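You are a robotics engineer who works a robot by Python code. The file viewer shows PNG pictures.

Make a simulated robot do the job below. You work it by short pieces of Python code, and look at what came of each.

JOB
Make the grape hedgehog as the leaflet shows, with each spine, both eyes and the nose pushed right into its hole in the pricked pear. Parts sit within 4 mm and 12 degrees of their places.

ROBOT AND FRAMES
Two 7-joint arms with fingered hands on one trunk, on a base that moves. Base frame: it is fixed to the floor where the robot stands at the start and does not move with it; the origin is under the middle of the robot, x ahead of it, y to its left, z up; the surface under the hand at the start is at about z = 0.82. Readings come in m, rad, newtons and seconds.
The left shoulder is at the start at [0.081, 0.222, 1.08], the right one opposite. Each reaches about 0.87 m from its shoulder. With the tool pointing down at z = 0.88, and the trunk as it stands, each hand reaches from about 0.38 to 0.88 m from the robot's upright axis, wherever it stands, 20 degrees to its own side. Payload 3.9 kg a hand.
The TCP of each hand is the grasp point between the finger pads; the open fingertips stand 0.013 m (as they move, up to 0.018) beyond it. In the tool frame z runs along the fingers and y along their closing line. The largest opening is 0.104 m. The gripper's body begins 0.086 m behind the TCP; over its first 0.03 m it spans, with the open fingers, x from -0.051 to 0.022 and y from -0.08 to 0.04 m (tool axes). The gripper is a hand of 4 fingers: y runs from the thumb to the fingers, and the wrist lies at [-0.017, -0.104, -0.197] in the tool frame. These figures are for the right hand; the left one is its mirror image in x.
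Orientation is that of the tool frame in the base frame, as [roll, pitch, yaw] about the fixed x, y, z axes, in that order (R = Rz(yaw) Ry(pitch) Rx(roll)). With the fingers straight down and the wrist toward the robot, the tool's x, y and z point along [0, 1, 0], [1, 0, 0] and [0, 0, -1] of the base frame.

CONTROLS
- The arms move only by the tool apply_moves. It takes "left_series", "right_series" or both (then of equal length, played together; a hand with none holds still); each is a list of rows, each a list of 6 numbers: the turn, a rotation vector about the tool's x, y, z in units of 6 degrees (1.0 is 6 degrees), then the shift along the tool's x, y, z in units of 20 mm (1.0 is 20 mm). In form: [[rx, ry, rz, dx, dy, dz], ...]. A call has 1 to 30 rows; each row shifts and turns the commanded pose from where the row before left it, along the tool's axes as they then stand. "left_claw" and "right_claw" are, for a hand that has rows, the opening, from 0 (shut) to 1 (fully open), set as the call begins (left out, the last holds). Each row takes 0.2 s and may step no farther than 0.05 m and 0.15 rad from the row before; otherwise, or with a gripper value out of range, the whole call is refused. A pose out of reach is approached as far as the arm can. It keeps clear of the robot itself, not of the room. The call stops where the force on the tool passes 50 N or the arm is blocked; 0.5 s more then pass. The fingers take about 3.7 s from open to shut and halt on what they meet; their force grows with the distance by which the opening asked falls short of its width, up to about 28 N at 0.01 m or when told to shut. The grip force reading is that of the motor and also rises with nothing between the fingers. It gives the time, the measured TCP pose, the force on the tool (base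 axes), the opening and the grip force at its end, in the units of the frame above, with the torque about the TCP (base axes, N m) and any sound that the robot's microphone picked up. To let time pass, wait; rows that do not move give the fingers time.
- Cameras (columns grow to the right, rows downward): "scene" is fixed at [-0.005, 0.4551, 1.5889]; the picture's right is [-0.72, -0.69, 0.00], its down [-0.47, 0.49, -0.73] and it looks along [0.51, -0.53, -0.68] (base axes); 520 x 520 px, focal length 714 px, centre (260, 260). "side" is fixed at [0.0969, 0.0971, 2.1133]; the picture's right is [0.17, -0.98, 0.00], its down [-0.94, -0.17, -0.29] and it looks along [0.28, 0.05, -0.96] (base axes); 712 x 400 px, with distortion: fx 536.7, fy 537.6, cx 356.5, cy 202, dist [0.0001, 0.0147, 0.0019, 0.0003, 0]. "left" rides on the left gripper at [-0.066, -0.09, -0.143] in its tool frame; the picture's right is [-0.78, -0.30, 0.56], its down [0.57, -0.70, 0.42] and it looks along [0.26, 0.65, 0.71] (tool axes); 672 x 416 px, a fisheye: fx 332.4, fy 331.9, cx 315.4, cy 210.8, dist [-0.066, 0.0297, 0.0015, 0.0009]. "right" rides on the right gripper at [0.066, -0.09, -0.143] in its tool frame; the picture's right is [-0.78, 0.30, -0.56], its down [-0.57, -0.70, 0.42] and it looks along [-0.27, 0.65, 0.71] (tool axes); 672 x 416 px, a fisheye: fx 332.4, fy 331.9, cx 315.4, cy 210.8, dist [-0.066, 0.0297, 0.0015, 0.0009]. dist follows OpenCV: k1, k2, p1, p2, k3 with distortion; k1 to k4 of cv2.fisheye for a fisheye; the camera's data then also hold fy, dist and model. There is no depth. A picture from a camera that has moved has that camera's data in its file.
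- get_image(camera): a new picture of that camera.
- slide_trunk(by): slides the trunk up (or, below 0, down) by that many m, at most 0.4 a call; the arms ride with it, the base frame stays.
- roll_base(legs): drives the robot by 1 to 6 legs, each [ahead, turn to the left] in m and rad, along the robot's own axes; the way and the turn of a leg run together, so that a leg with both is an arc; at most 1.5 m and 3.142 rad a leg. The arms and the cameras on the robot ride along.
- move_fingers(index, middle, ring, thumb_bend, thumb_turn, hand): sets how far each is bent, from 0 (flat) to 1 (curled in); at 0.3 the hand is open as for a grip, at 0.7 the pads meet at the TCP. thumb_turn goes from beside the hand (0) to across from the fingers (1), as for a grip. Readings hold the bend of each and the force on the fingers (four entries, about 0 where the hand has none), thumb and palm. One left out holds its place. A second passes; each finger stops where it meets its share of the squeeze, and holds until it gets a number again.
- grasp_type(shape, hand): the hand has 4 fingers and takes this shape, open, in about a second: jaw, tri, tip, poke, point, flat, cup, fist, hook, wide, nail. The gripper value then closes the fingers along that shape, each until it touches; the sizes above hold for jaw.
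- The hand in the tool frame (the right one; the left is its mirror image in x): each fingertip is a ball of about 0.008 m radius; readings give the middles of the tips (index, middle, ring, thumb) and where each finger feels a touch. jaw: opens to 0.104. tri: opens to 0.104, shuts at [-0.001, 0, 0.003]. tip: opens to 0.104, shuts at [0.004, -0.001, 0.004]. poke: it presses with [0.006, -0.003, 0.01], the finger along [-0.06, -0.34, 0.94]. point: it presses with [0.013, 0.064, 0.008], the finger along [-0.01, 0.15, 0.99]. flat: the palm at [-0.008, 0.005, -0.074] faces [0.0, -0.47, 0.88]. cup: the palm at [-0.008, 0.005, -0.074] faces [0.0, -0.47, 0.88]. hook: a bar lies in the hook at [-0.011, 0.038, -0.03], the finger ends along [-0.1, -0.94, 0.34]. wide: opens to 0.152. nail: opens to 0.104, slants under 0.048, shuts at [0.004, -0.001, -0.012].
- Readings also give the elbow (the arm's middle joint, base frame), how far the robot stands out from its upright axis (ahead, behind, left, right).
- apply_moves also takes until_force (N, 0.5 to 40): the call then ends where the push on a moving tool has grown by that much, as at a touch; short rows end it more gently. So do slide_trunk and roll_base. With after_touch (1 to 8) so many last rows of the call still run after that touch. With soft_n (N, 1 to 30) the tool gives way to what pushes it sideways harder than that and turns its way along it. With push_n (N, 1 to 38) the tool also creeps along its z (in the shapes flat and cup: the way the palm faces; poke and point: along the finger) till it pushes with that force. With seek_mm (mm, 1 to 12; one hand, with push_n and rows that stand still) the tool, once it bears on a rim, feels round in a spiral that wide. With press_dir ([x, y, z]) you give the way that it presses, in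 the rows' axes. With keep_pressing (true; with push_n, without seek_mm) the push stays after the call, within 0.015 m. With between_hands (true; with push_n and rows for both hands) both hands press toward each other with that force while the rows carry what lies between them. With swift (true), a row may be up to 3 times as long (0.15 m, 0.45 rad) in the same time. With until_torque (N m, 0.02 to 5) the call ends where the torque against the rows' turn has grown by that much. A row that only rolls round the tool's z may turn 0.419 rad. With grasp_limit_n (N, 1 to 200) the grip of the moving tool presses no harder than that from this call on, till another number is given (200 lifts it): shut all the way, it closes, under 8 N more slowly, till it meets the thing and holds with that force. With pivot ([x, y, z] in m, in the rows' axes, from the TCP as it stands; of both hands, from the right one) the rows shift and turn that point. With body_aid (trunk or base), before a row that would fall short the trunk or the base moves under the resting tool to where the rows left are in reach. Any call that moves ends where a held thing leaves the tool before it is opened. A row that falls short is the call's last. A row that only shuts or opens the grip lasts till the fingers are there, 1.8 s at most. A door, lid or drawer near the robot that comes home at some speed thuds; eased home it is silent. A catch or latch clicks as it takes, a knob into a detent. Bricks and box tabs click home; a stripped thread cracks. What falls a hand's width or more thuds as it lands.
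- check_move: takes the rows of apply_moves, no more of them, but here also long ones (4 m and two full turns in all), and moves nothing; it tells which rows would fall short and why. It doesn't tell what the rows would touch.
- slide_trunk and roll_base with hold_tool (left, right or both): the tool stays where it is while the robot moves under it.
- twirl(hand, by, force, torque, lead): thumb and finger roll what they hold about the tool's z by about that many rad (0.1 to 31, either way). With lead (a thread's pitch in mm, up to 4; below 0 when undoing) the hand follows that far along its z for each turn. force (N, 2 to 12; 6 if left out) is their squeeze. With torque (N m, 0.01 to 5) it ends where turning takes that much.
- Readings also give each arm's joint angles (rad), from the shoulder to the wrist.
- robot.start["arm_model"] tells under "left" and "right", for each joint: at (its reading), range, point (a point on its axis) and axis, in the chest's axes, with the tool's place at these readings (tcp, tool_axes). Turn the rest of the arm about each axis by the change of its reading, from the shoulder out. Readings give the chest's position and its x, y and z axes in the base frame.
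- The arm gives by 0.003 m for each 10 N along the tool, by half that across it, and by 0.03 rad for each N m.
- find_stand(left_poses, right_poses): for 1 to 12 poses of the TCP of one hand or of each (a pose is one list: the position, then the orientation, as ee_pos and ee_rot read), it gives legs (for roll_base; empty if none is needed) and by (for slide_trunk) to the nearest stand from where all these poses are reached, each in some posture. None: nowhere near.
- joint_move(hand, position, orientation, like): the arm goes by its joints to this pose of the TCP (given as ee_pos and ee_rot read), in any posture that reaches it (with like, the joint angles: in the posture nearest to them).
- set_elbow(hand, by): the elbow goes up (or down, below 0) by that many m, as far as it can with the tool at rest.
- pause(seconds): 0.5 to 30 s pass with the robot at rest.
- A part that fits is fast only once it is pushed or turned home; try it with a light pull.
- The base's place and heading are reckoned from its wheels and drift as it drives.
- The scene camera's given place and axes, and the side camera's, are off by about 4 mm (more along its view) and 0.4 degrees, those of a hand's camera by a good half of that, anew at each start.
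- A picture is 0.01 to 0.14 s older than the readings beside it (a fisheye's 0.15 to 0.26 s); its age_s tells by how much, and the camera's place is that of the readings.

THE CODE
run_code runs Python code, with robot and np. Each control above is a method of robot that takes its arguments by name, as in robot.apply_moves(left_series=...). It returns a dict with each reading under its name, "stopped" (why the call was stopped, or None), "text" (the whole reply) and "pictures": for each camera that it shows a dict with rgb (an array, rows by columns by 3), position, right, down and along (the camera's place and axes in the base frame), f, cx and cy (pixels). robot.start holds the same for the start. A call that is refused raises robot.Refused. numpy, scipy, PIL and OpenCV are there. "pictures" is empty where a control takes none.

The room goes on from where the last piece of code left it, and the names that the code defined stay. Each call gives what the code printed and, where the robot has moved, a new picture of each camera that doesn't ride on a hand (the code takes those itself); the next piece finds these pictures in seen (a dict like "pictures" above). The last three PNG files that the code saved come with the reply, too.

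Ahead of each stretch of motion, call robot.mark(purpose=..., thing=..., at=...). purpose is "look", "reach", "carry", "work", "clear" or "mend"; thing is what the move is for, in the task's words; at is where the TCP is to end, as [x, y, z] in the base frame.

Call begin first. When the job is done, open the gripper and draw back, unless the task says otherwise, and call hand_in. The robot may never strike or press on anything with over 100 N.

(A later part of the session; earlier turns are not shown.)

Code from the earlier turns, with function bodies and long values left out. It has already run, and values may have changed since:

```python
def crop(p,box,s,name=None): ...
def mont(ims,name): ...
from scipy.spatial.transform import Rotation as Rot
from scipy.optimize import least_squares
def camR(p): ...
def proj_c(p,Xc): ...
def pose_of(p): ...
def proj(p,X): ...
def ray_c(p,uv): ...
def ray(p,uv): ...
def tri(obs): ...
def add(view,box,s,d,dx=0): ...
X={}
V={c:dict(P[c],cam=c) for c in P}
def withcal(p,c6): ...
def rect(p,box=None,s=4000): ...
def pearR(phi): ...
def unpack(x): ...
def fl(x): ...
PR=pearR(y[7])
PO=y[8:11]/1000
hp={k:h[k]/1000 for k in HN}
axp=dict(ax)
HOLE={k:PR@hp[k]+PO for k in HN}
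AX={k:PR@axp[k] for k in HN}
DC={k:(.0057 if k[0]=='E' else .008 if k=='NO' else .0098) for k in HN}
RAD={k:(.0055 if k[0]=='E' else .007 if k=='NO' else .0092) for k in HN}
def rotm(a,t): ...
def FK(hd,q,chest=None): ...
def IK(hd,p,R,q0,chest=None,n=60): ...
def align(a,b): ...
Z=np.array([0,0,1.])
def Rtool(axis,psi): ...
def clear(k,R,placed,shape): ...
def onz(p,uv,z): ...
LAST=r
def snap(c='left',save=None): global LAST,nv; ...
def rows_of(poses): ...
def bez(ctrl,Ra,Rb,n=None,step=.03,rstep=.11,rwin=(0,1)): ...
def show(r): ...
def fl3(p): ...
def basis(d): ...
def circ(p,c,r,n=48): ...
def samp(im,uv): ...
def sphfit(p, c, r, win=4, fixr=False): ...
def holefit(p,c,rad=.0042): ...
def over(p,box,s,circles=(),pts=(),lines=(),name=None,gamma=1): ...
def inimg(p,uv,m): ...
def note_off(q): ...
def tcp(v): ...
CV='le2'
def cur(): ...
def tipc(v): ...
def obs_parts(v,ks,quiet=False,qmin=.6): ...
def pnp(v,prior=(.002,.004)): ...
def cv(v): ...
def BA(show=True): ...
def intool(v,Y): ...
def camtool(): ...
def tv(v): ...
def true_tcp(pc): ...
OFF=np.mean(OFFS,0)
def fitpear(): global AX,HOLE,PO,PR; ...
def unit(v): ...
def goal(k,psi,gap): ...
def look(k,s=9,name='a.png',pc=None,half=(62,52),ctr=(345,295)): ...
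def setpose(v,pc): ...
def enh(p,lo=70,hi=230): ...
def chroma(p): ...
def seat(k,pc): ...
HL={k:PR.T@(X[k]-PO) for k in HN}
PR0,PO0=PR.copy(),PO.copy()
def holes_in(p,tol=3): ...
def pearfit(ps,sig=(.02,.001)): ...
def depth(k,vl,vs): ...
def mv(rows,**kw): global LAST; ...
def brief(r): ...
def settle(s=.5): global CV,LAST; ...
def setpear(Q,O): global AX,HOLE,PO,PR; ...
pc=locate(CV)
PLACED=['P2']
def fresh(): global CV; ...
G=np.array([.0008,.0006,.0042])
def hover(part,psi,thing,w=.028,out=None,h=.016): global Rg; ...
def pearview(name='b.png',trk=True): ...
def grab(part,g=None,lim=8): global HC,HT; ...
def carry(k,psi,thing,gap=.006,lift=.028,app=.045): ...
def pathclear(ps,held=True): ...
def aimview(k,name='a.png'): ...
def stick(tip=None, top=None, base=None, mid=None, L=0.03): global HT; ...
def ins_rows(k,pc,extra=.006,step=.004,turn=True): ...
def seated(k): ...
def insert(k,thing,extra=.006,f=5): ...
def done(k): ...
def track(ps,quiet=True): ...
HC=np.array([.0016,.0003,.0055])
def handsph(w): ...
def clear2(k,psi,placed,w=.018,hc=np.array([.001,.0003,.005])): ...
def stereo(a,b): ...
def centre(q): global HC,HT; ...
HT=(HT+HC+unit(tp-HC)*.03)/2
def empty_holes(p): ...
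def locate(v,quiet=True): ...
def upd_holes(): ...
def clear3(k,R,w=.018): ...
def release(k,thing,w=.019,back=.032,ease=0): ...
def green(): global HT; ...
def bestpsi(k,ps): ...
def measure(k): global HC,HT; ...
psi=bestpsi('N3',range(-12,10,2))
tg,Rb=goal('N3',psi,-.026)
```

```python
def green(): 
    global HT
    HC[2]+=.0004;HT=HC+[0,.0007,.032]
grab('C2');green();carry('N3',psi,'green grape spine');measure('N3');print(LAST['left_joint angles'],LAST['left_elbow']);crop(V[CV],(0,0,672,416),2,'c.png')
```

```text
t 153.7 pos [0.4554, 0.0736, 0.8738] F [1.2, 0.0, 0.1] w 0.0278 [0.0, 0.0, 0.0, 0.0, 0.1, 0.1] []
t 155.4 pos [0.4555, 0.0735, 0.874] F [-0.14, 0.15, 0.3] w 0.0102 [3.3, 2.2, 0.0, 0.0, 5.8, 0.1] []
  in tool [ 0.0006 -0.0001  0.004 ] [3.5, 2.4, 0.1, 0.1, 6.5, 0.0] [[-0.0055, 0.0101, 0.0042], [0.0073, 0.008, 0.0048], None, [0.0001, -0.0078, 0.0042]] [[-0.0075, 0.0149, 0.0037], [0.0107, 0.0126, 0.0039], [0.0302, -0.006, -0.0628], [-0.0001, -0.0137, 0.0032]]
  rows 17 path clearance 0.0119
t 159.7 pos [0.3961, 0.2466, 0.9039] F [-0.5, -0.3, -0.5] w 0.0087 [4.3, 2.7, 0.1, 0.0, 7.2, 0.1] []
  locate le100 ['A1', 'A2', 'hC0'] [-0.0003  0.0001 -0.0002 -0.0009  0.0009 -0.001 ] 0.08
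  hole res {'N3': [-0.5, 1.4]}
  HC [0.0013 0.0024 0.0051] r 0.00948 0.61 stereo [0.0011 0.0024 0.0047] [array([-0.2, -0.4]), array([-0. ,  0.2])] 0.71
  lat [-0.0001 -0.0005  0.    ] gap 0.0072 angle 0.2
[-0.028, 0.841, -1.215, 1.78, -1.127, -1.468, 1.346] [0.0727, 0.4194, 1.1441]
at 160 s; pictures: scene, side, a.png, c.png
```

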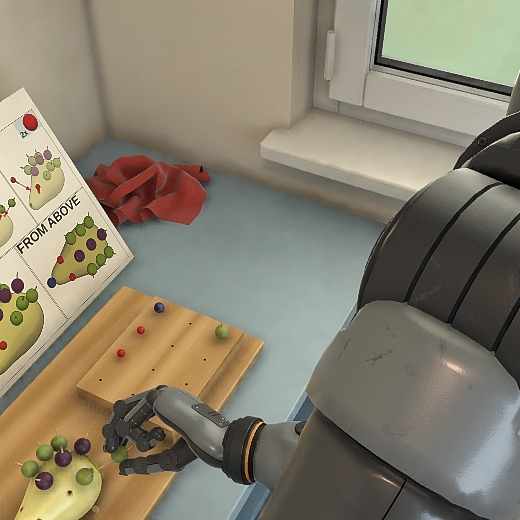

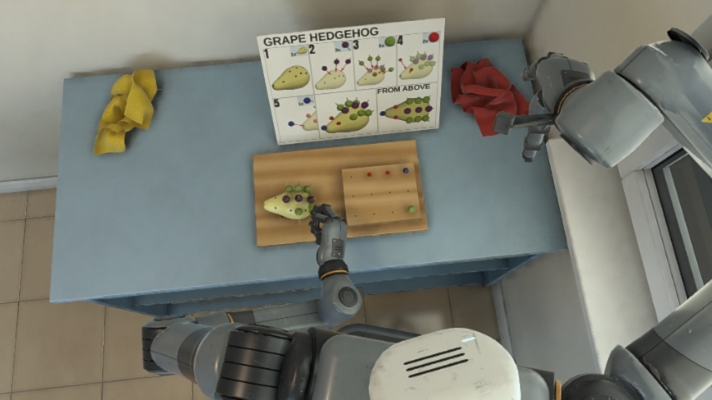

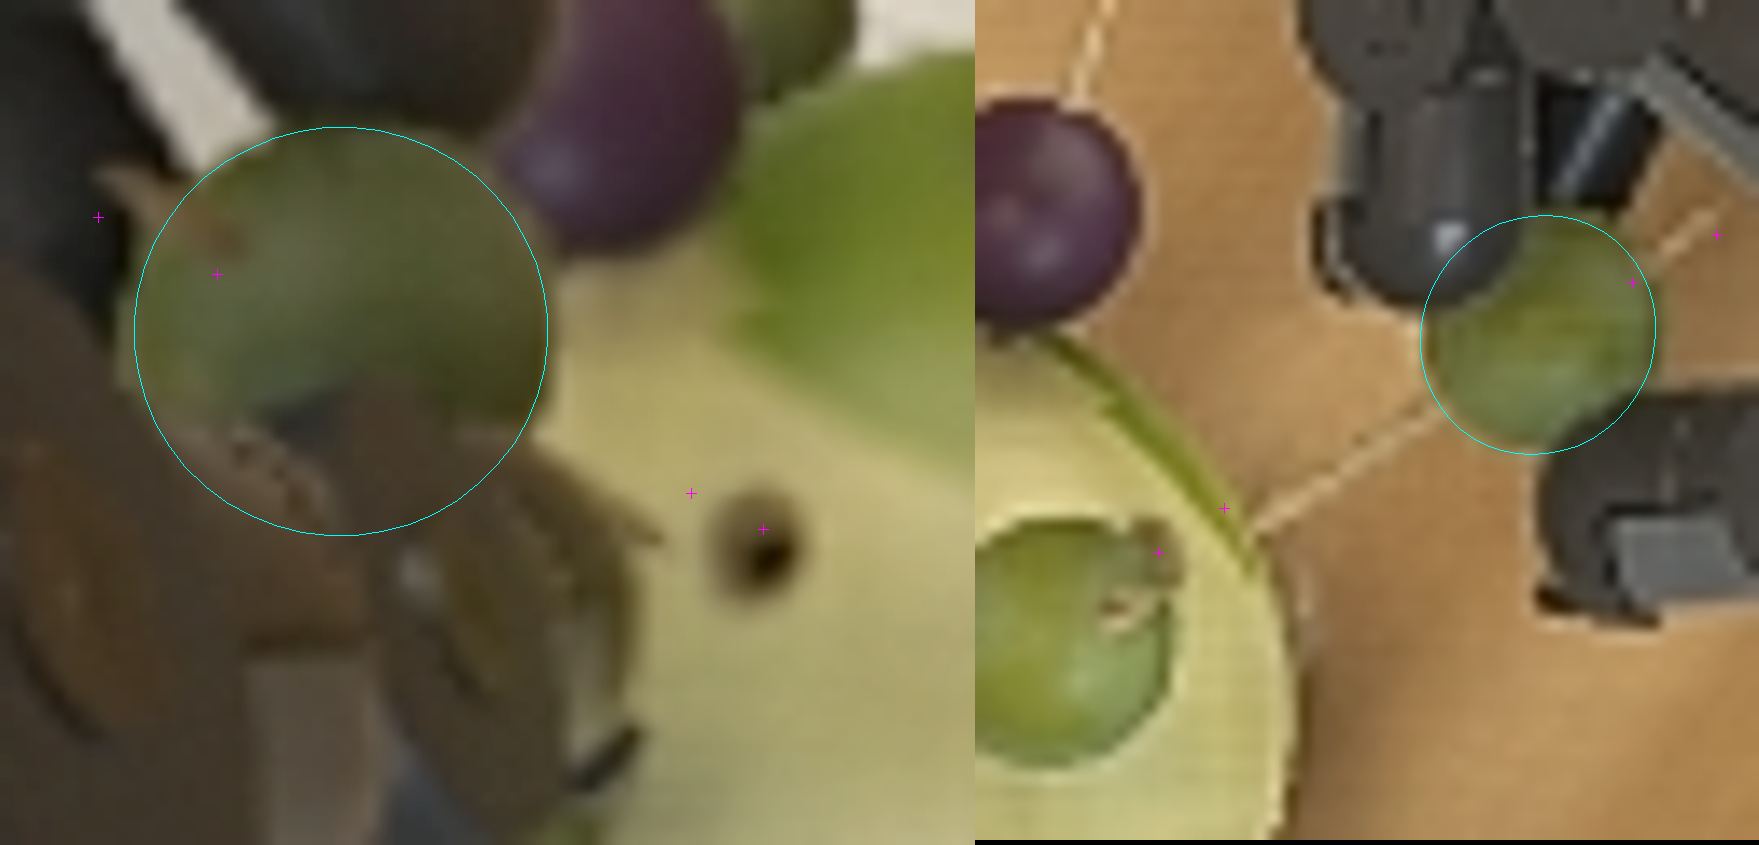

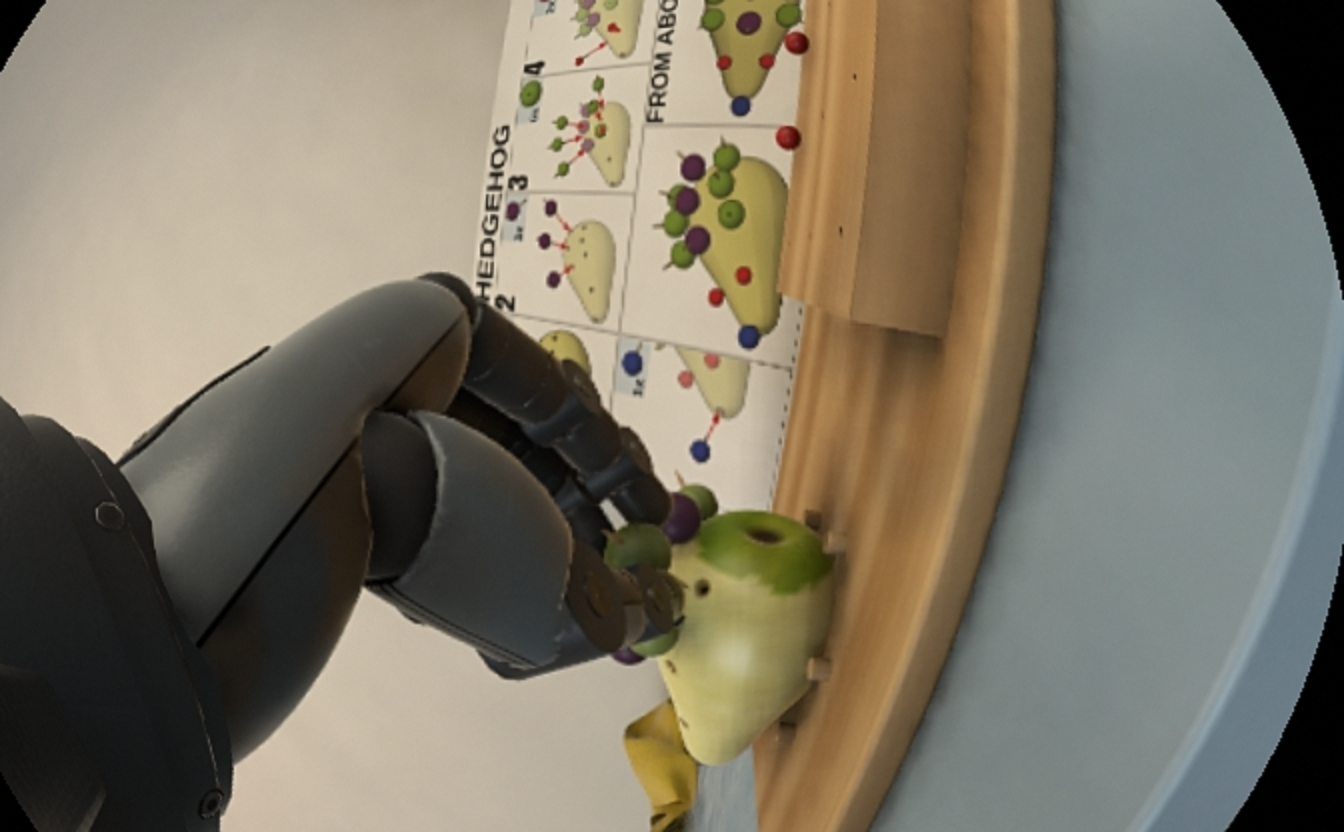

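```python
def holeat(k,q):
    o,d=ray(pc,(293+q[0]/13,252+q[1]/13));Y=o+d[0]*((HOLE[k]-o)@d[0]);print('  hole shift',Y-HOLE[k]);setpear(PR,PO+Y-HOLE[k])
tp=stereo((675,552),(1235,540));tt=stereo((95,170),(1722,208));dd=unit(tp-tt);print(dd)
HC=np.array([.0012,.0023,.0048]);stick(tip=(675,552),top=(95,170),base=(220,242),L=.032);HT=(HT+tp)/2;print(HT)
holeat('N3',(757,546))
t,R=true_tcp(pc);print(clear3('N3',align(R@unit(HT-HC),-AX['N3'])@R));print(robot.check_move(left_series=ins_rows('N3',pc))['text'][:80])
```

```text
stereo [0.003  0.0003 0.0362] [array([-0., -0.]), array([-0.,  0.])]
  stereo [ 0.0004  0.0037 -0.0136] [array([-0.1, -0.2]), array([-0. ,  0.1])]
[ 0.0502 -0.0685  0.9964]
  stick [ 0.0638 -0.049 ] [-0.2 -0.  -0.7 -0.7  0.7  1.3]
[0.0031 0.0005 0.0365]
  hole shift [-0.0006  0.0006  0.0002]
{'P2': np.float64(9.5), 'P1': np.float64(33.9), 'P3': np.float64(3.4), 'F2': np.float64(33.5), 'F3': np.float64(31.5), 'F1': np.float64(47.1), 'N2': np.float64(2.8)}
  lat [-0.0013  0.0015 -0.    ] gap 0.0079 angle 5.4
every row is in reach
left fingertips at the last pose, as now bent (base frame)
at 160 s; pictures: scene, side
```

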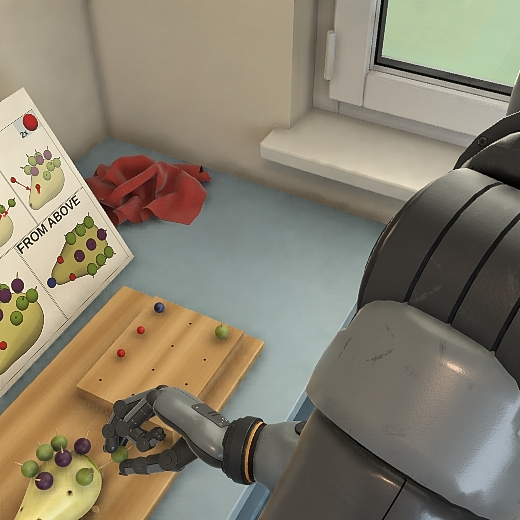

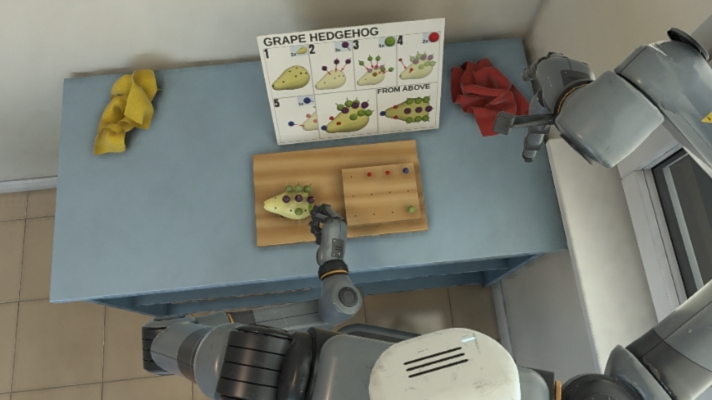

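```python
insert('N3','green grape spine',extra=.006,f=4)
```

```text
lat [-0.0013  0.0015 -0.    ] gap 0.0079 angle 5.4
t 162.8 pos [0.4115, 0.27, 0.8853] F [-0.4, -1.6, 2.7] w 0.0105 [5.5, 4.1, 0.0, 0.1, 7.5, 0.0] []
t 163.3 pos [0.4118, 0.2704, 0.8849] F [-0.38, -1.42, 3.01] w 0.0105 [5.5, 4.1, 0.1, 0.1, 7.6, 0.1] []
  hand depth 4.7 lat [-0.7  1.9  0.1] slip px [-1.3 -0.4] F tool [ 1.1  1.5 -2.8] [[-0.005, 0.0098, 0.0041], [0.0069, 0.009, 0.0036], None, [0.0016, -0.0065, 0.0035]]
at 163 s; pictures: scene, side, c.png
```

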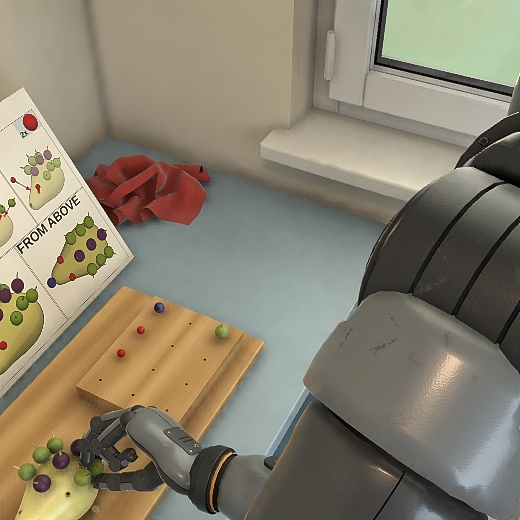

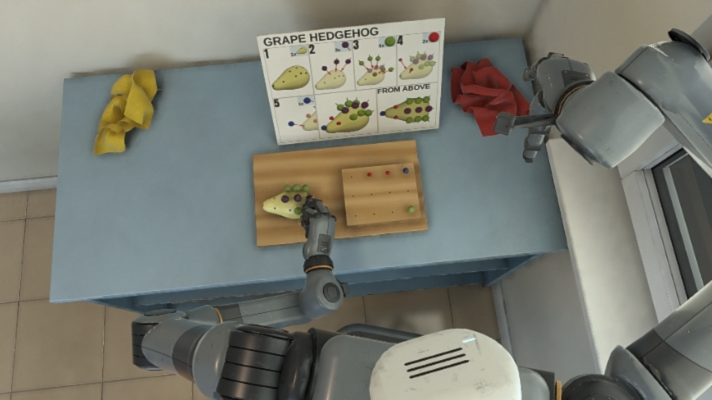

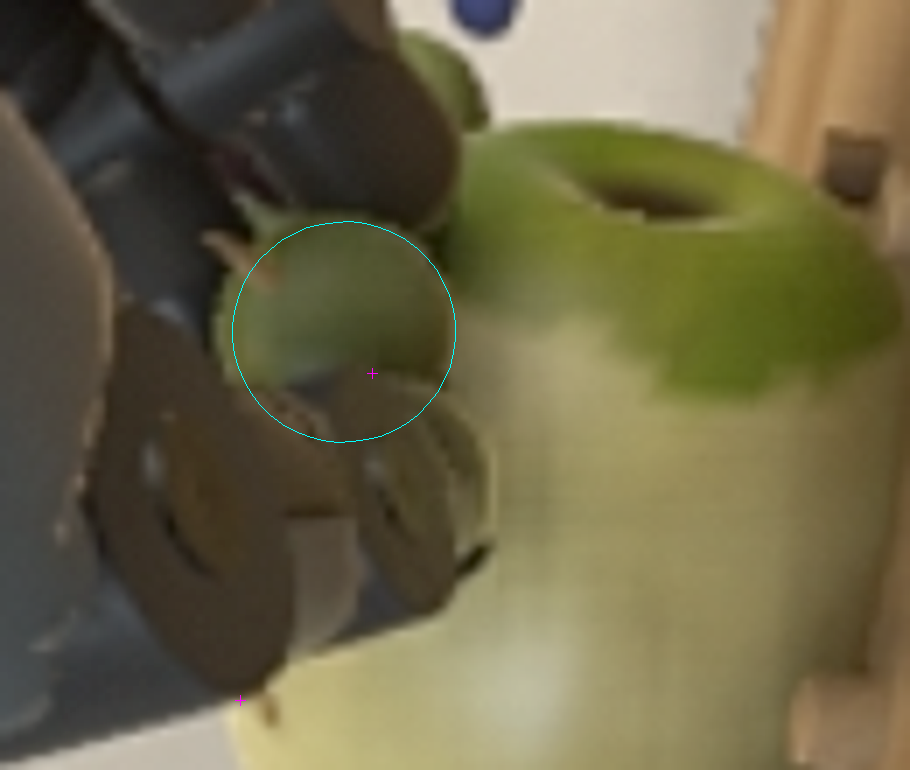

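```python
GL={}
def balls_in(p):
    o={}
    for k in PLACED:
        if k[0] in 'FN' and k!='NO' and p['cam']=='side': continue
        Y=PR@GL.get(k,hp[k]+axp[k]*(DC[k]-.0004))+PO
        if inimg(p,proj(p,Y)[0],12):
            uv,r,q=sphfit(p,Y,RAD[k],win=2 if p['cam']=='side' else 3.5)
            if q>.7 and abs(r/RAD[k]-1)<.12: o[k]=uv
    return o
def pearfit(ps,sig=(.02,.001)):
    ob=[(p,holes_in(p)) for p in ps];bb=[(p,balls_in(p)) for p in ps];c0=PO0-[0,0,.05]
    def mk(x): Q=Rot.from_rotvec(x[:3]).as_matrix();return Q@PR0,Q@(PO0-c0)+c0+x[3:]
    def f(x):
        Q,O=mk(x)
        return np.concatenate([(proj(p,Q@HL[k]+O)[0]-uv)/(.3 if p['cam']=='left' else .15) for p,o in ob for k,uv in o.items()]+[(proj(p,Q@GL.get(k,hp[k]+axp[k]*(DC[k]-.0004))+O)[0]-uv)/{'left':1,'scene':.5,'side':.3}[p['cam']] for p,o in bb for k,uv in o.items()]+[x[:3]/sig[0],x[3:]/sig[1]])
    s=least_squares(f,np.zeros(6),x_scale=.001,loss='soft_l1');return mk(s.x)+(s.x,[list(o) for p,o in ob+bb])
done('N3');release('N3','green grape spine',w=.0195,ease=.003);hover('C3',15,'green grape spine',w=.029);pearview();upd_holes()
psi=bestpsi('N1',range(10,34,2))
def reach(k,psi,gap):
    p,R=cur();tg,Rb=goal(k,psi,gap);ps=bez([p,np.r_[p[:2],.99],np.r_[(tg+AX[k]*.06)[:2],.99],tg+AX[k]*.06,tg],R,Rb,rwin=(.05,.85))
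    return robot.check_move(left_series=rows_of(ps))['text'].split('left fingertips')[0]
print(reach('N1',psi,-.028))
```

```text
t 164.0 pos [0.4111, 0.2701, 0.8857] F [0.4, -0.2, 1.4] w 0.0092 [5.3, 2.9, 0.1, 0.0, 7.4, 0.0] []
t 165.1 pos [0.4122, 0.2701, 0.887] F [-0.07, 0.24, -0.18] w 0.0157 [0.0, 0.0, 0.1, 0.0, 0.1, 0.0] []
t 166.2 pos [0.3947, 0.2474, 0.9044] F [0.1, 0.2, 0.3] w 0.0201 [0.0, 0.0, 0.1, 0.0, 0.1, 0.0] []
t 169.3 pos [0.4679, 0.0308, 0.8882] F [-0.7, 0.4, 0.2] w 0.027 [0.0, 0.1, 0.0, 0.1, 0.0, 0.1] []
  locate le104 ['A3', 'C3', 'hC0'] [-0.0001 -0.0015  0.0026  0.0009 -0.0005  0.0002] 0.17
  to go [-0.0015  0.0001  0.014 ]
  pear [-0.     -0.     -0.0238 -0.0013  0.0036 -0.    ] [['N1'], ['N1', 'EN'], [], ['P2', 'P1', 'P3', 'F2', 'F3', 'F1', 'N2', 'N3'], ['P2', 'P1', 'P3'], ['N3']]
   [(-0.9, 10), (-0.5, 12), (-0.1, 14), (0.4, 16), (0.9, 18), (1.4, 20), (1.9, 22), (2.2, 24), (1.7, 26), (1.2, 28), (0.7, 30), (0.3, 32)]
left hand would fall short: row 18, 19, 22 (row 18: joint 7 at its end (1 is at the shoulder); short by 0.008 m and 0.052 rad; another posture of the arm reaches the last pose; with body_aid the robot looks for a place from which the rows are in reach)
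at 170 s; pictures: scene, side, b.png
```

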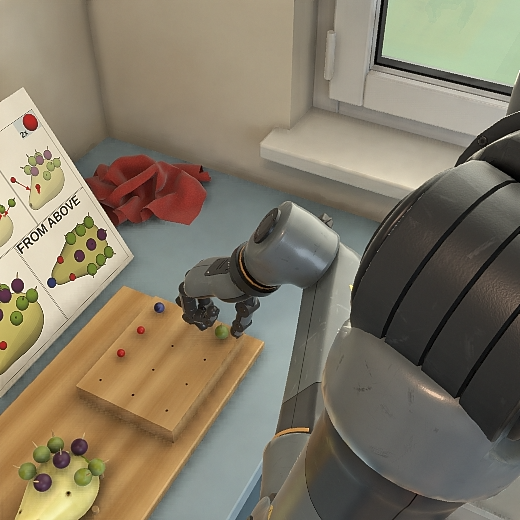

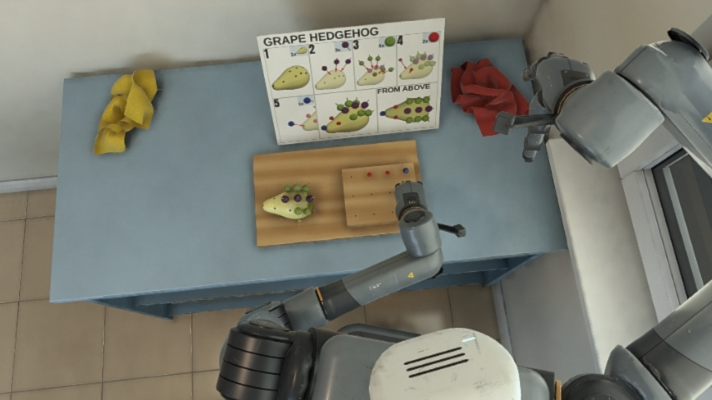

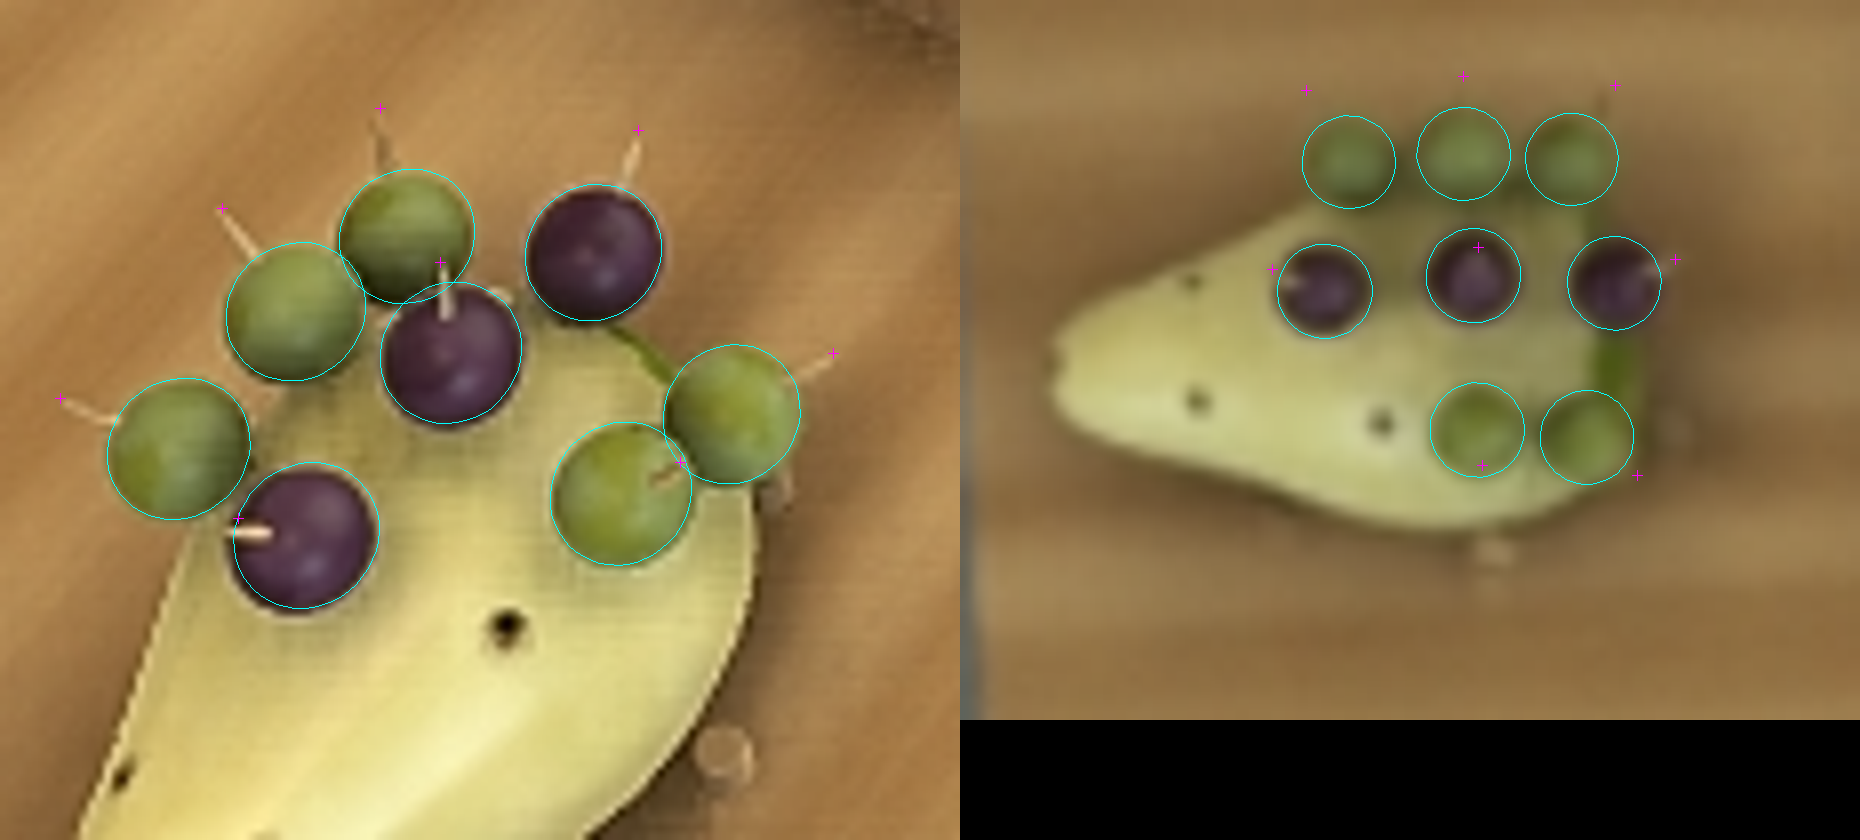

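```python
HC=np.array([.001,.001,.005]);HT=HC+[0,0,.032]
def reach(k,psi,dz=0,gap=-.028):
    p,R=cur();tg,Rb=goal(k,psi,.006);tg=tg+Z*dz;c2=tg+AX[k]*.06;c2[2]=max(c2[2],.99+dz)
    ps=bez([p,np.r_[p[:2],.99+dz],c2,tg+AX[k]*.045,tg],R,Rb,rwin=(.05,.85),rstep=.12);ps+=[(tg+AX[k]*(gap-.006)*s,Rb) for s in(.5,1)]
    return robot.check_move(left_series=rows_of(ps))['text'].split('left fingertips')[0][:130].strip()
for dz in(0,.03,.06,.09,-.06):
    for ps_ in(20,24,32): print(dz,ps_,reach('N1',ps_,dz))
for dz in(0,.03,.06,.09):
    tg,Rb=goal('N1',24,-.022);print(dz,IK('left',tg+Z*dz,Rb,[-0.386,1.007,-0.82,1.936,-1.267,-1.052,2.016],LAST['chest position'])[:3])
```

```text
0 20 every row is in reach
0 24 every row is in reach
0 32 every row is in reach
0.03 20 every row is in reach
0.03 24 every row is in reach
0.03 32 every row is in reach
0.06 20 every row is in reach
0.06 24 every row is in reach
0.06 32 every row is in reach
0.09 20 every row is in reach
0.09 24 left hand would fall short: row 12 (row 12: joint 4 at its end (1 is at the shoulder); short by 0.018 m and 0.035 rad; another pos
0.09 32 left hand would fall short: row 12 (row 12: joint 4 at its end (1 is at the shoulder); short by 0.017 m and 0.035 rad; another pos
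-0.06 20 left hand would fall short: row 18, 19, 21, 24 (row 18: joint 7 at its end (1 is at the shoulder); short by 0.007 m and 0.035 rad;
-0.06 24 left hand would fall short: row 18, 19, 23, 24 (row 18: joint 7 at its end (1 is at the shoulder); short by 0.006 m and 0.035 rad;
-0.06 32 left hand would fall short: row 18, 19 (row 18: joint 7 at its end (1 is at the shoulder); short by 0.006 m and 0.035 rad; another
0 (array([-0.3979,  1.0708, -0.7322,  1.7083, -1.5323, -0.8795,  3.002 ]), np.float64(0.005772127282700872), np.float64(0.0))
0.03 (array([-0.4965,  1.0887, -0.6147,  1.8175, -1.5125, -0.8288,  2.9604]), np.float64(3.2968560314637723e-16), np.float64(0.0415675038252723))
0.06 (array([-0.6002,  1.0868, -0.4879,  1.9199, -1.4909, -0.7691,  2.8972]), np.float64(4.026349624714667e-16), np.float64(0.10479899195618625))
0.09 (array([-0.7074,  1.0509, -0.3495,  2.0162, -1.4718, -0.6894,  2.8255]), np.float64(3.4810903286400273e-16), np.float64(0.17647274697846482))
at 170 s; pictures: scene, side
```

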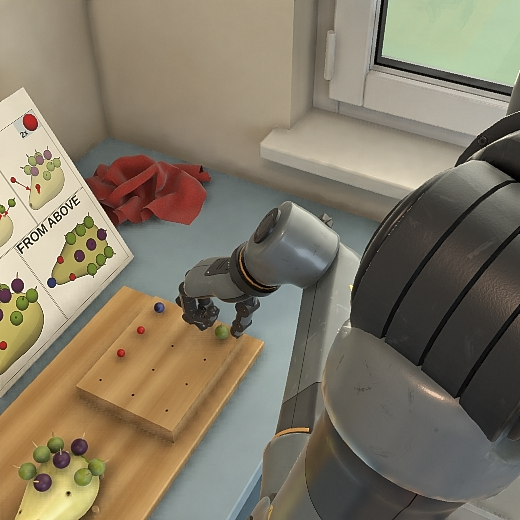

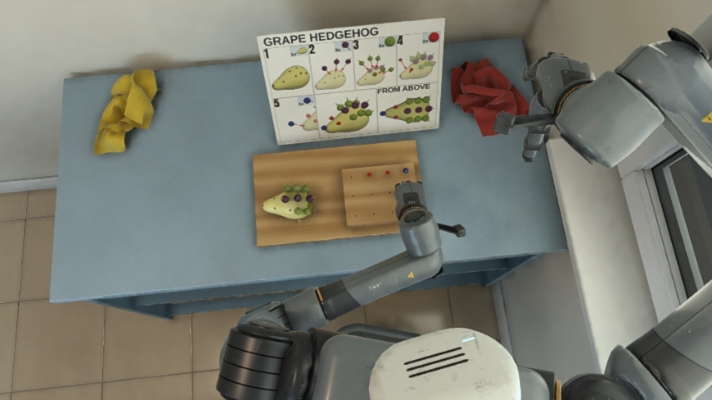

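```python
robot.mark(purpose='reach',thing='green grape spine',at=fl3(X['C3']+Z*.004))
LAST=robot.slide_trunk(by=-.05,hold_tool='left');brief(LAST);settle();pc=locate(CV,False);t,R=true_tcp(pc);print(R.T@(X['C3']-t)-G)
grab('C3');green();print(reach('N1',23));carry('N1',23,'green grape spine');measure('N1');print(LAST['left_joint angles'],LAST['left_elbow']);crop(V[CV],(0,0,672,416),2,'c.png')
```

```text
t 171.2 pos [0.4676, 0.0311, 0.8883] F [0.6, -0.2, -0.1] w 0.027 [0.0, 0.0, 0.0, 0.0, 0.1, 0.0] []
  locate le107 ['A3', 'C3', 'hC0'] [-0.0003 -0.0012  0.001   0.0007 -0.0004  0.0005] 0.06
[-0.0015  0.0003  0.0147]
t 172.6 pos [0.4685, 0.0282, 0.8738] F [0.4, 0.2, 0.6] w 0.027 [0.0, 0.1, 0.0, 0.0, 0.0, 0.0] []
t 174.3 pos [0.4688, 0.0283, 0.8733] F [0.02, -0.24, 0.39] w 0.0084 [4.5, 3.3, 0.0, 0.0, 8.2, 0.0] []
  in tool [0.0013 0.     0.003 ] [4.5, 3.4, 0.0, 0.1, 8.2, 0.0] [[-0.0038, 0.0074, 0.004], [0.0081, 0.0081, 0.0037], None, [0.001, -0.009, 0.0043]] [[-0.0071, 0.0122, 0.0055], [0.0112, 0.0138, 0.0038], [0.0298, -0.0059, -0.0634], [0.0003, -0.0147, 0.0032]]
every row is in reach
  rows 28 path clearance 0.0121
t 181.2 pos [0.3805, 0.3216, 0.9176] F [0.4, -0.4, -0.5] w 0.0106 [5.2, 3.1, 0.1, 0.1, 8.3, 0.0] []
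  locate le109 ['A1', 'A2', 'A3', 'hA0', 'hB0', 'hB1', 'hB2', 'hB3', 'hC0'] [-0.0007 -0.0016 -0.0001 -0.0001  0.      0.0003] 0.09
  hole res {'N1': [0.6, 0.4]}
  HC [0.0028 0.0011 0.0041] r 0.00899 0.57 stereo [0.0018 0.0006 0.003 ] [array([ 0.6, -0.6]), array([-0.1,  0.5])] 0.4
  lat [-0.0029 -0.0007  0.    ] gap 0.0069 angle 0.2
[-0.848, -0.014, 0.028, 2.014, -0.878, 0.202, 1.408] [-0.131, 0.1948, 1.0939]
at 182 s; pictures: scene, side, a.png, c.png
```

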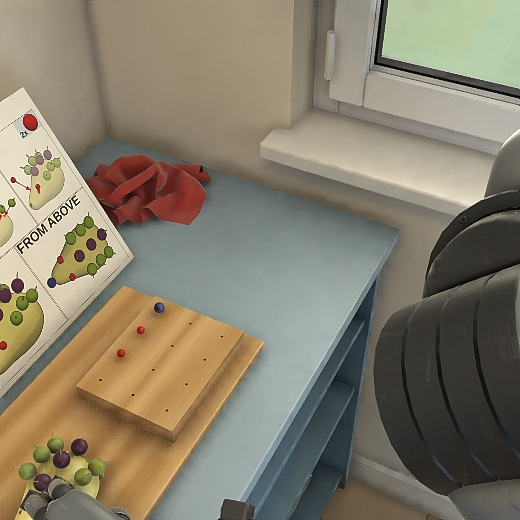

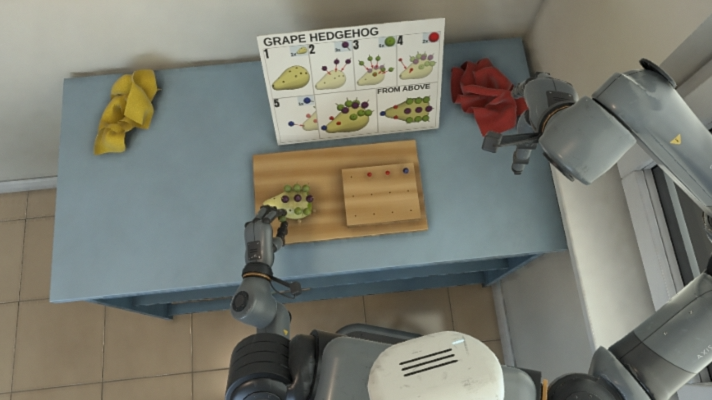

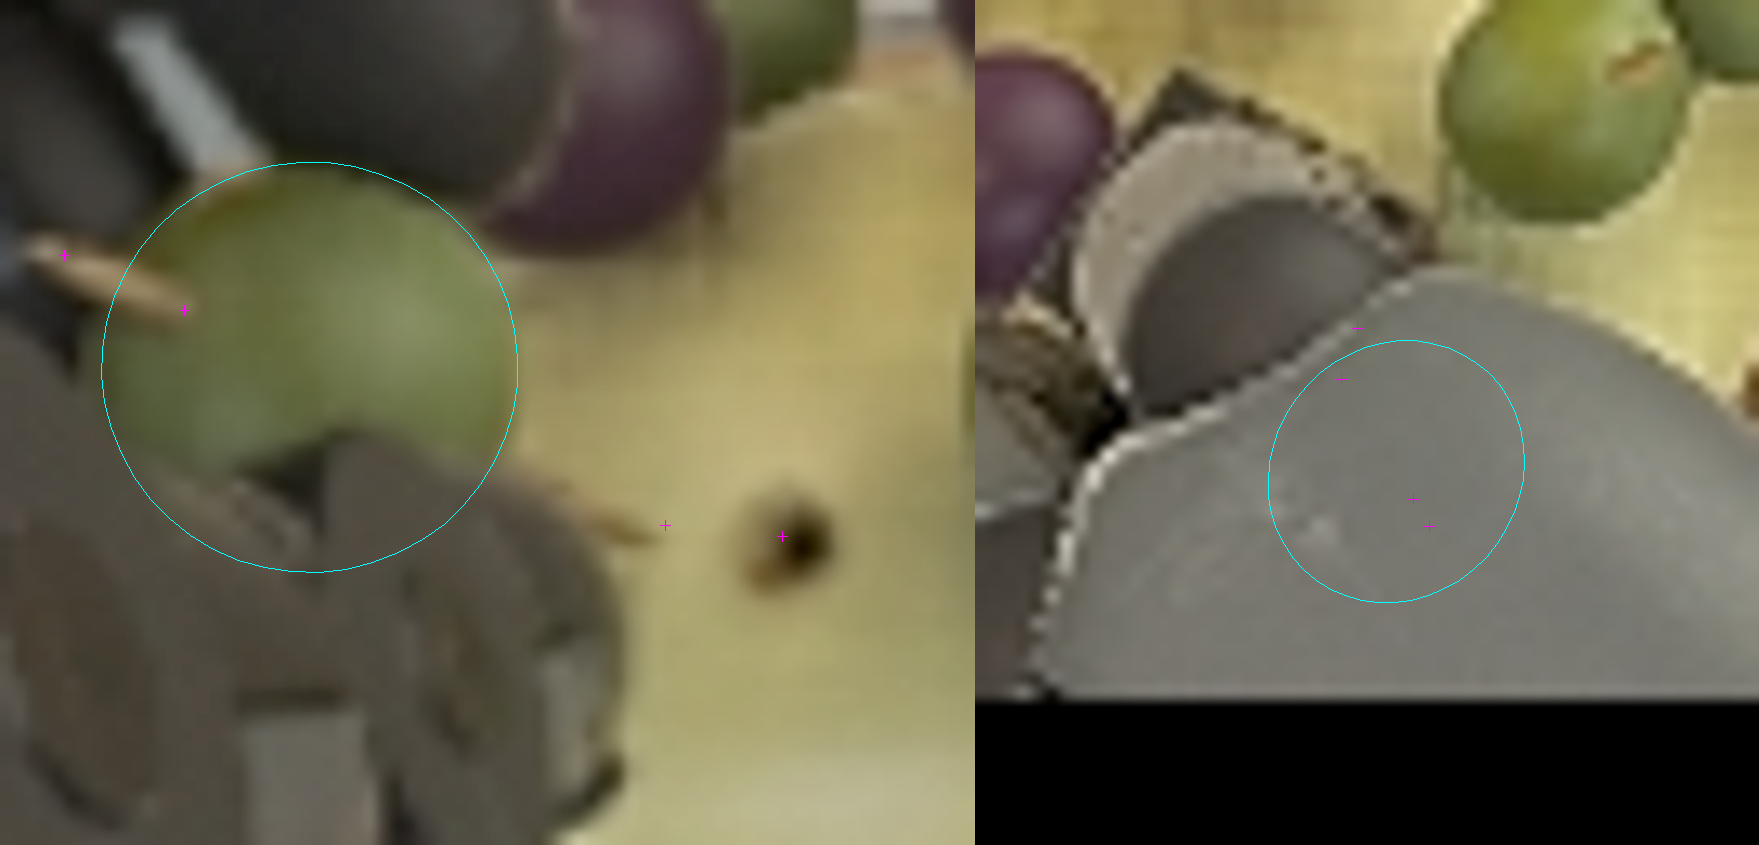

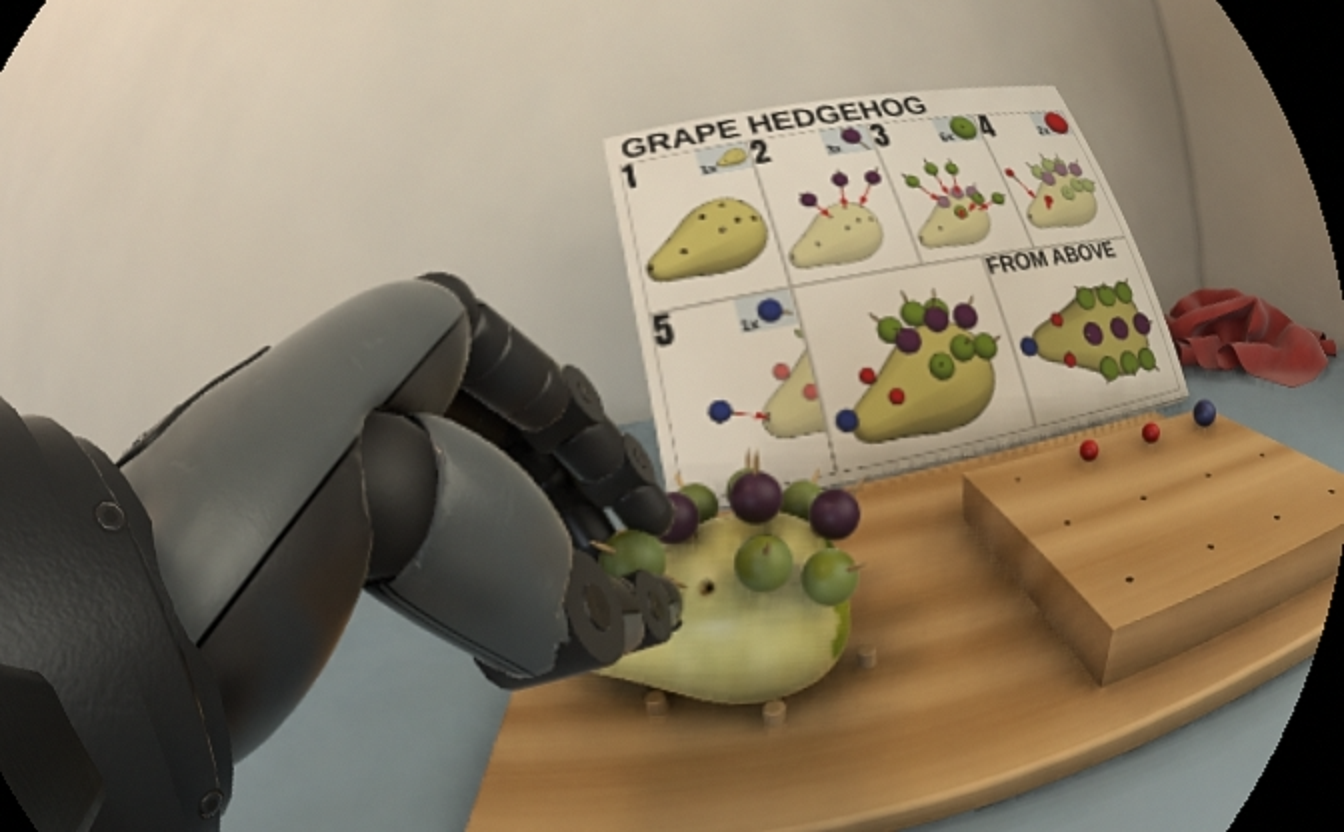

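```python
centre((300,371));stick(tip=(668,548),top=(22,240),base=(172,305),L=.032);holeat('N1',(789,541));print(HC,HT)
t,R=true_tcp(pc);print(clear3('N1',align(R@unit(HT-HC),-AX['N1'])@R));ck=robot.check_move(left_series=ins_rows('N1',pc))['text'];assert ck.startswith('every'),ck
insert('N1','green grape spine',extra=.006,f=4);print(LAST['left_joint angles'])
```

```text
stick [-0.0038 -0.0108] [-0.2 -0.4  0.2 -0.9 -0.5  0.7]
  hole shift [-0.     -0.0003 -0.0003]
[0.0033 0.0012 0.0041] [0.0032 0.0009 0.0361]
{'P2': np.float64(7.8), 'P1': np.float64(1.4), 'P3': np.float64(32.1), 'F2': np.float64(32.5), 'F3': np.float64(45.4), 'F1': np.float64(30.5), 'N2': np.float64(2.3), 'N3': np.float64(20.4)}
  lat [-0.0034 -0.0001  0.    ] gap 0.0071 angle 2.1
  lat [-0.0034 -0.0001  0.    ] gap 0.0071 angle 2.1
t 185.0 pos [0.4036, 0.311, 0.8949] F [-1.6, 0.9, 1.6] w 0.0076 [5.5, 3.6, 0.1, 0.0, 8.5, 0.0] ["stopped in row 11 (left hand): the force on the tool changed by as much as was asked; the commanded pose now lies on the row's line, as far along as the tool got"]
t 185.5 pos [0.4037, 0.3114, 0.8946] F [-0.88, -0.31, 2.1] w 0.0076 [5.9, 3.4, 0.1, 0.0, 8.7, 0.0] []
  hand depth 5.0 lat [-1.3  0.6  0. ] slip px [ 1.8 -0.2] F tool [-1.   0.5 -2. ] [[-0.0038, 0.0079, 0.0037], [0.0082, 0.0077, 0.0039], None, [0.0011, -0.0092, 0.0038]]
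[-0.764, -0.042, -0.04, 1.958, -0.48, 0.147, 0.942]
at 186 s; pictures: scene, side, c.png
```

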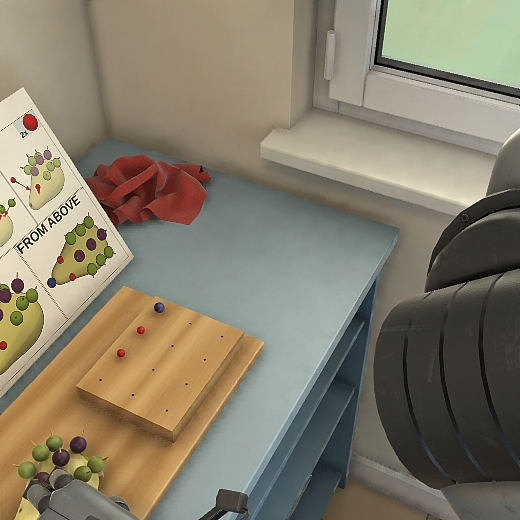

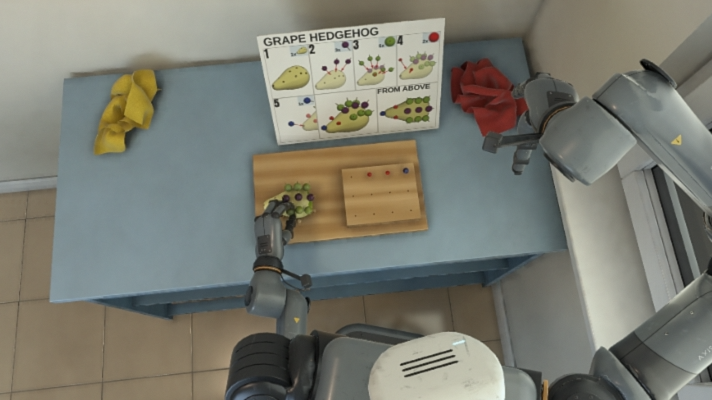

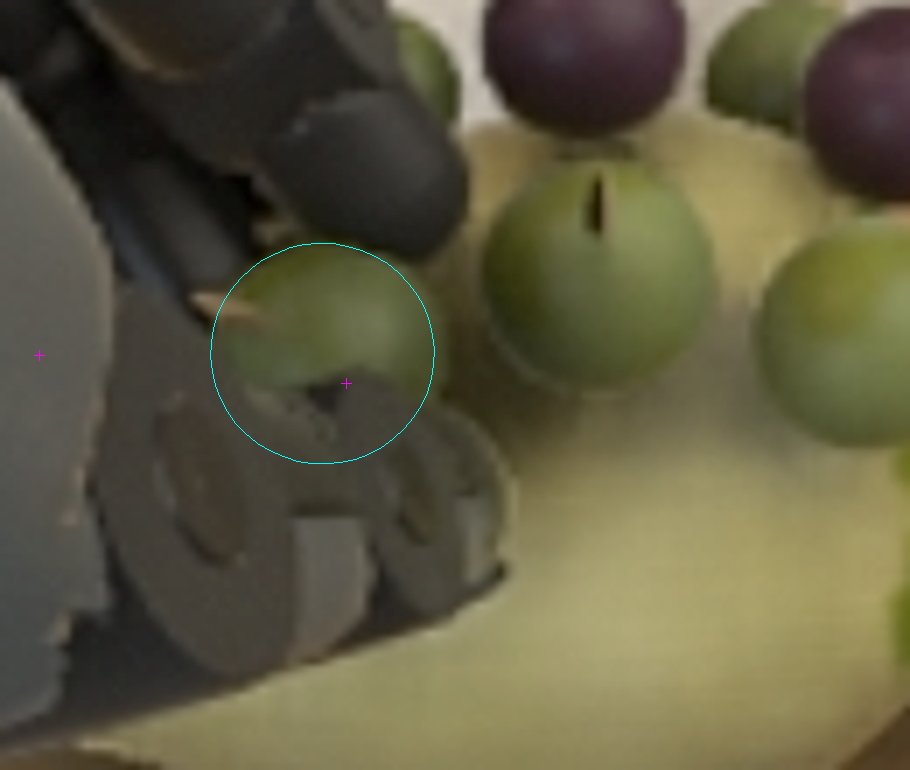

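```python
done('N1');release('N1','green grape spine',w=.0195,ease=.0025,back=.06)
robot.mark(purpose='reach',thing='eye',at=fl3(X['A1']+Z*.008))
LAST=robot.grasp_type(shape='tip',hand='left');brief(LAST);print(LAST['left_fingertips']);fresh()
G=np.array([-.004,-.0005,.0075])
hover('A1',10,'eye',w=.022,h=.012);setpear(PR,PO+[.001,-.0005,0]);pearview();upd_holes();print(LAST['left_fingertips'],LAST['left_joint angles'])
t,R=true_tcp(cv(CV))
over(cv(CV),(270,210,390,330),8,circles=[(X['A1'],.0053),(t+R@G,.0053)]+[(t+R@q,.0068) for q in V[CV]['tips'][[0,3]]],pts=[t+R@(G+[0,0,.016])],name='a.png',gamma=.7)
```

```text
t 186.3 pos [0.4024, 0.3116, 0.8947] F [0.5, -1.0, 1.1] w 0.0073 [5.8, 3.3, 0.0, 0.0, 8.4, 0.0] []
t 187.3 pos [0.4012, 0.3119, 0.8952] F [0.19, 0.26, 0.64] w 0.0179 [0.0, 0.0, 0.0, 0.1, 0.0, 0.0] []
t 188.4 pos [0.3596, 0.3233, 0.9371] F [0.5, -0.6, -0.8] w 0.0166 [0.0, 0.1, 0.1, 0.0, 0.1, 0.1] []
t 189.3 pos [0.361, 0.3241, 0.9349] F [0.1, -0.4, 0.4] w 0.0903 [0.0, 0.0, 0.0, 0.0, 0.1, 0.0] []
[[-0.0123, 0.0572, 0.0028], [0.0117, -0.0029, -0.044], [0.0299, -0.0069, -0.0541], [0.0001, -0.0589, 0.0003]]
t 193.0 pos [0.5372, 0.1478, 0.886] F [-0.5, -0.1, 0.0] w 0.0234 [0.0, 0.0, 0.0, 0.1, 0.0, 0.0] []
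  locate le114 ['A1', 'A2', 'A3', 'hB0', 'hB1', 'hB2', 'hB3'] [-0.0001  0.      0.0034  0.0004  0.0003 -0.0008] 0.14
  to go [0.0008 0.0026 0.0123]
  pear [ 0.0001 -0.0001 -0.0192  0.0005  0.0027 -0.    ] [['EF'], ['EN'], [], ['P2', 'P1', 'P3', 'F2', 'F3', 'F1', 'N2', 'N3', 'N1'], ['P2', 'P1', 'P3'], []]
[[-0.0081, 0.0182, 0.0046], [0.0106, -0.004, -0.0453], [0.0296, -0.0064, -0.0531], [0.0004, -0.0202, 0.0032]] [0.07, 0.244, -0.517, 1.819, -0.194, -1.283, 0.782]
at 194 s; pictures: scene, side, b.png, a.png
```

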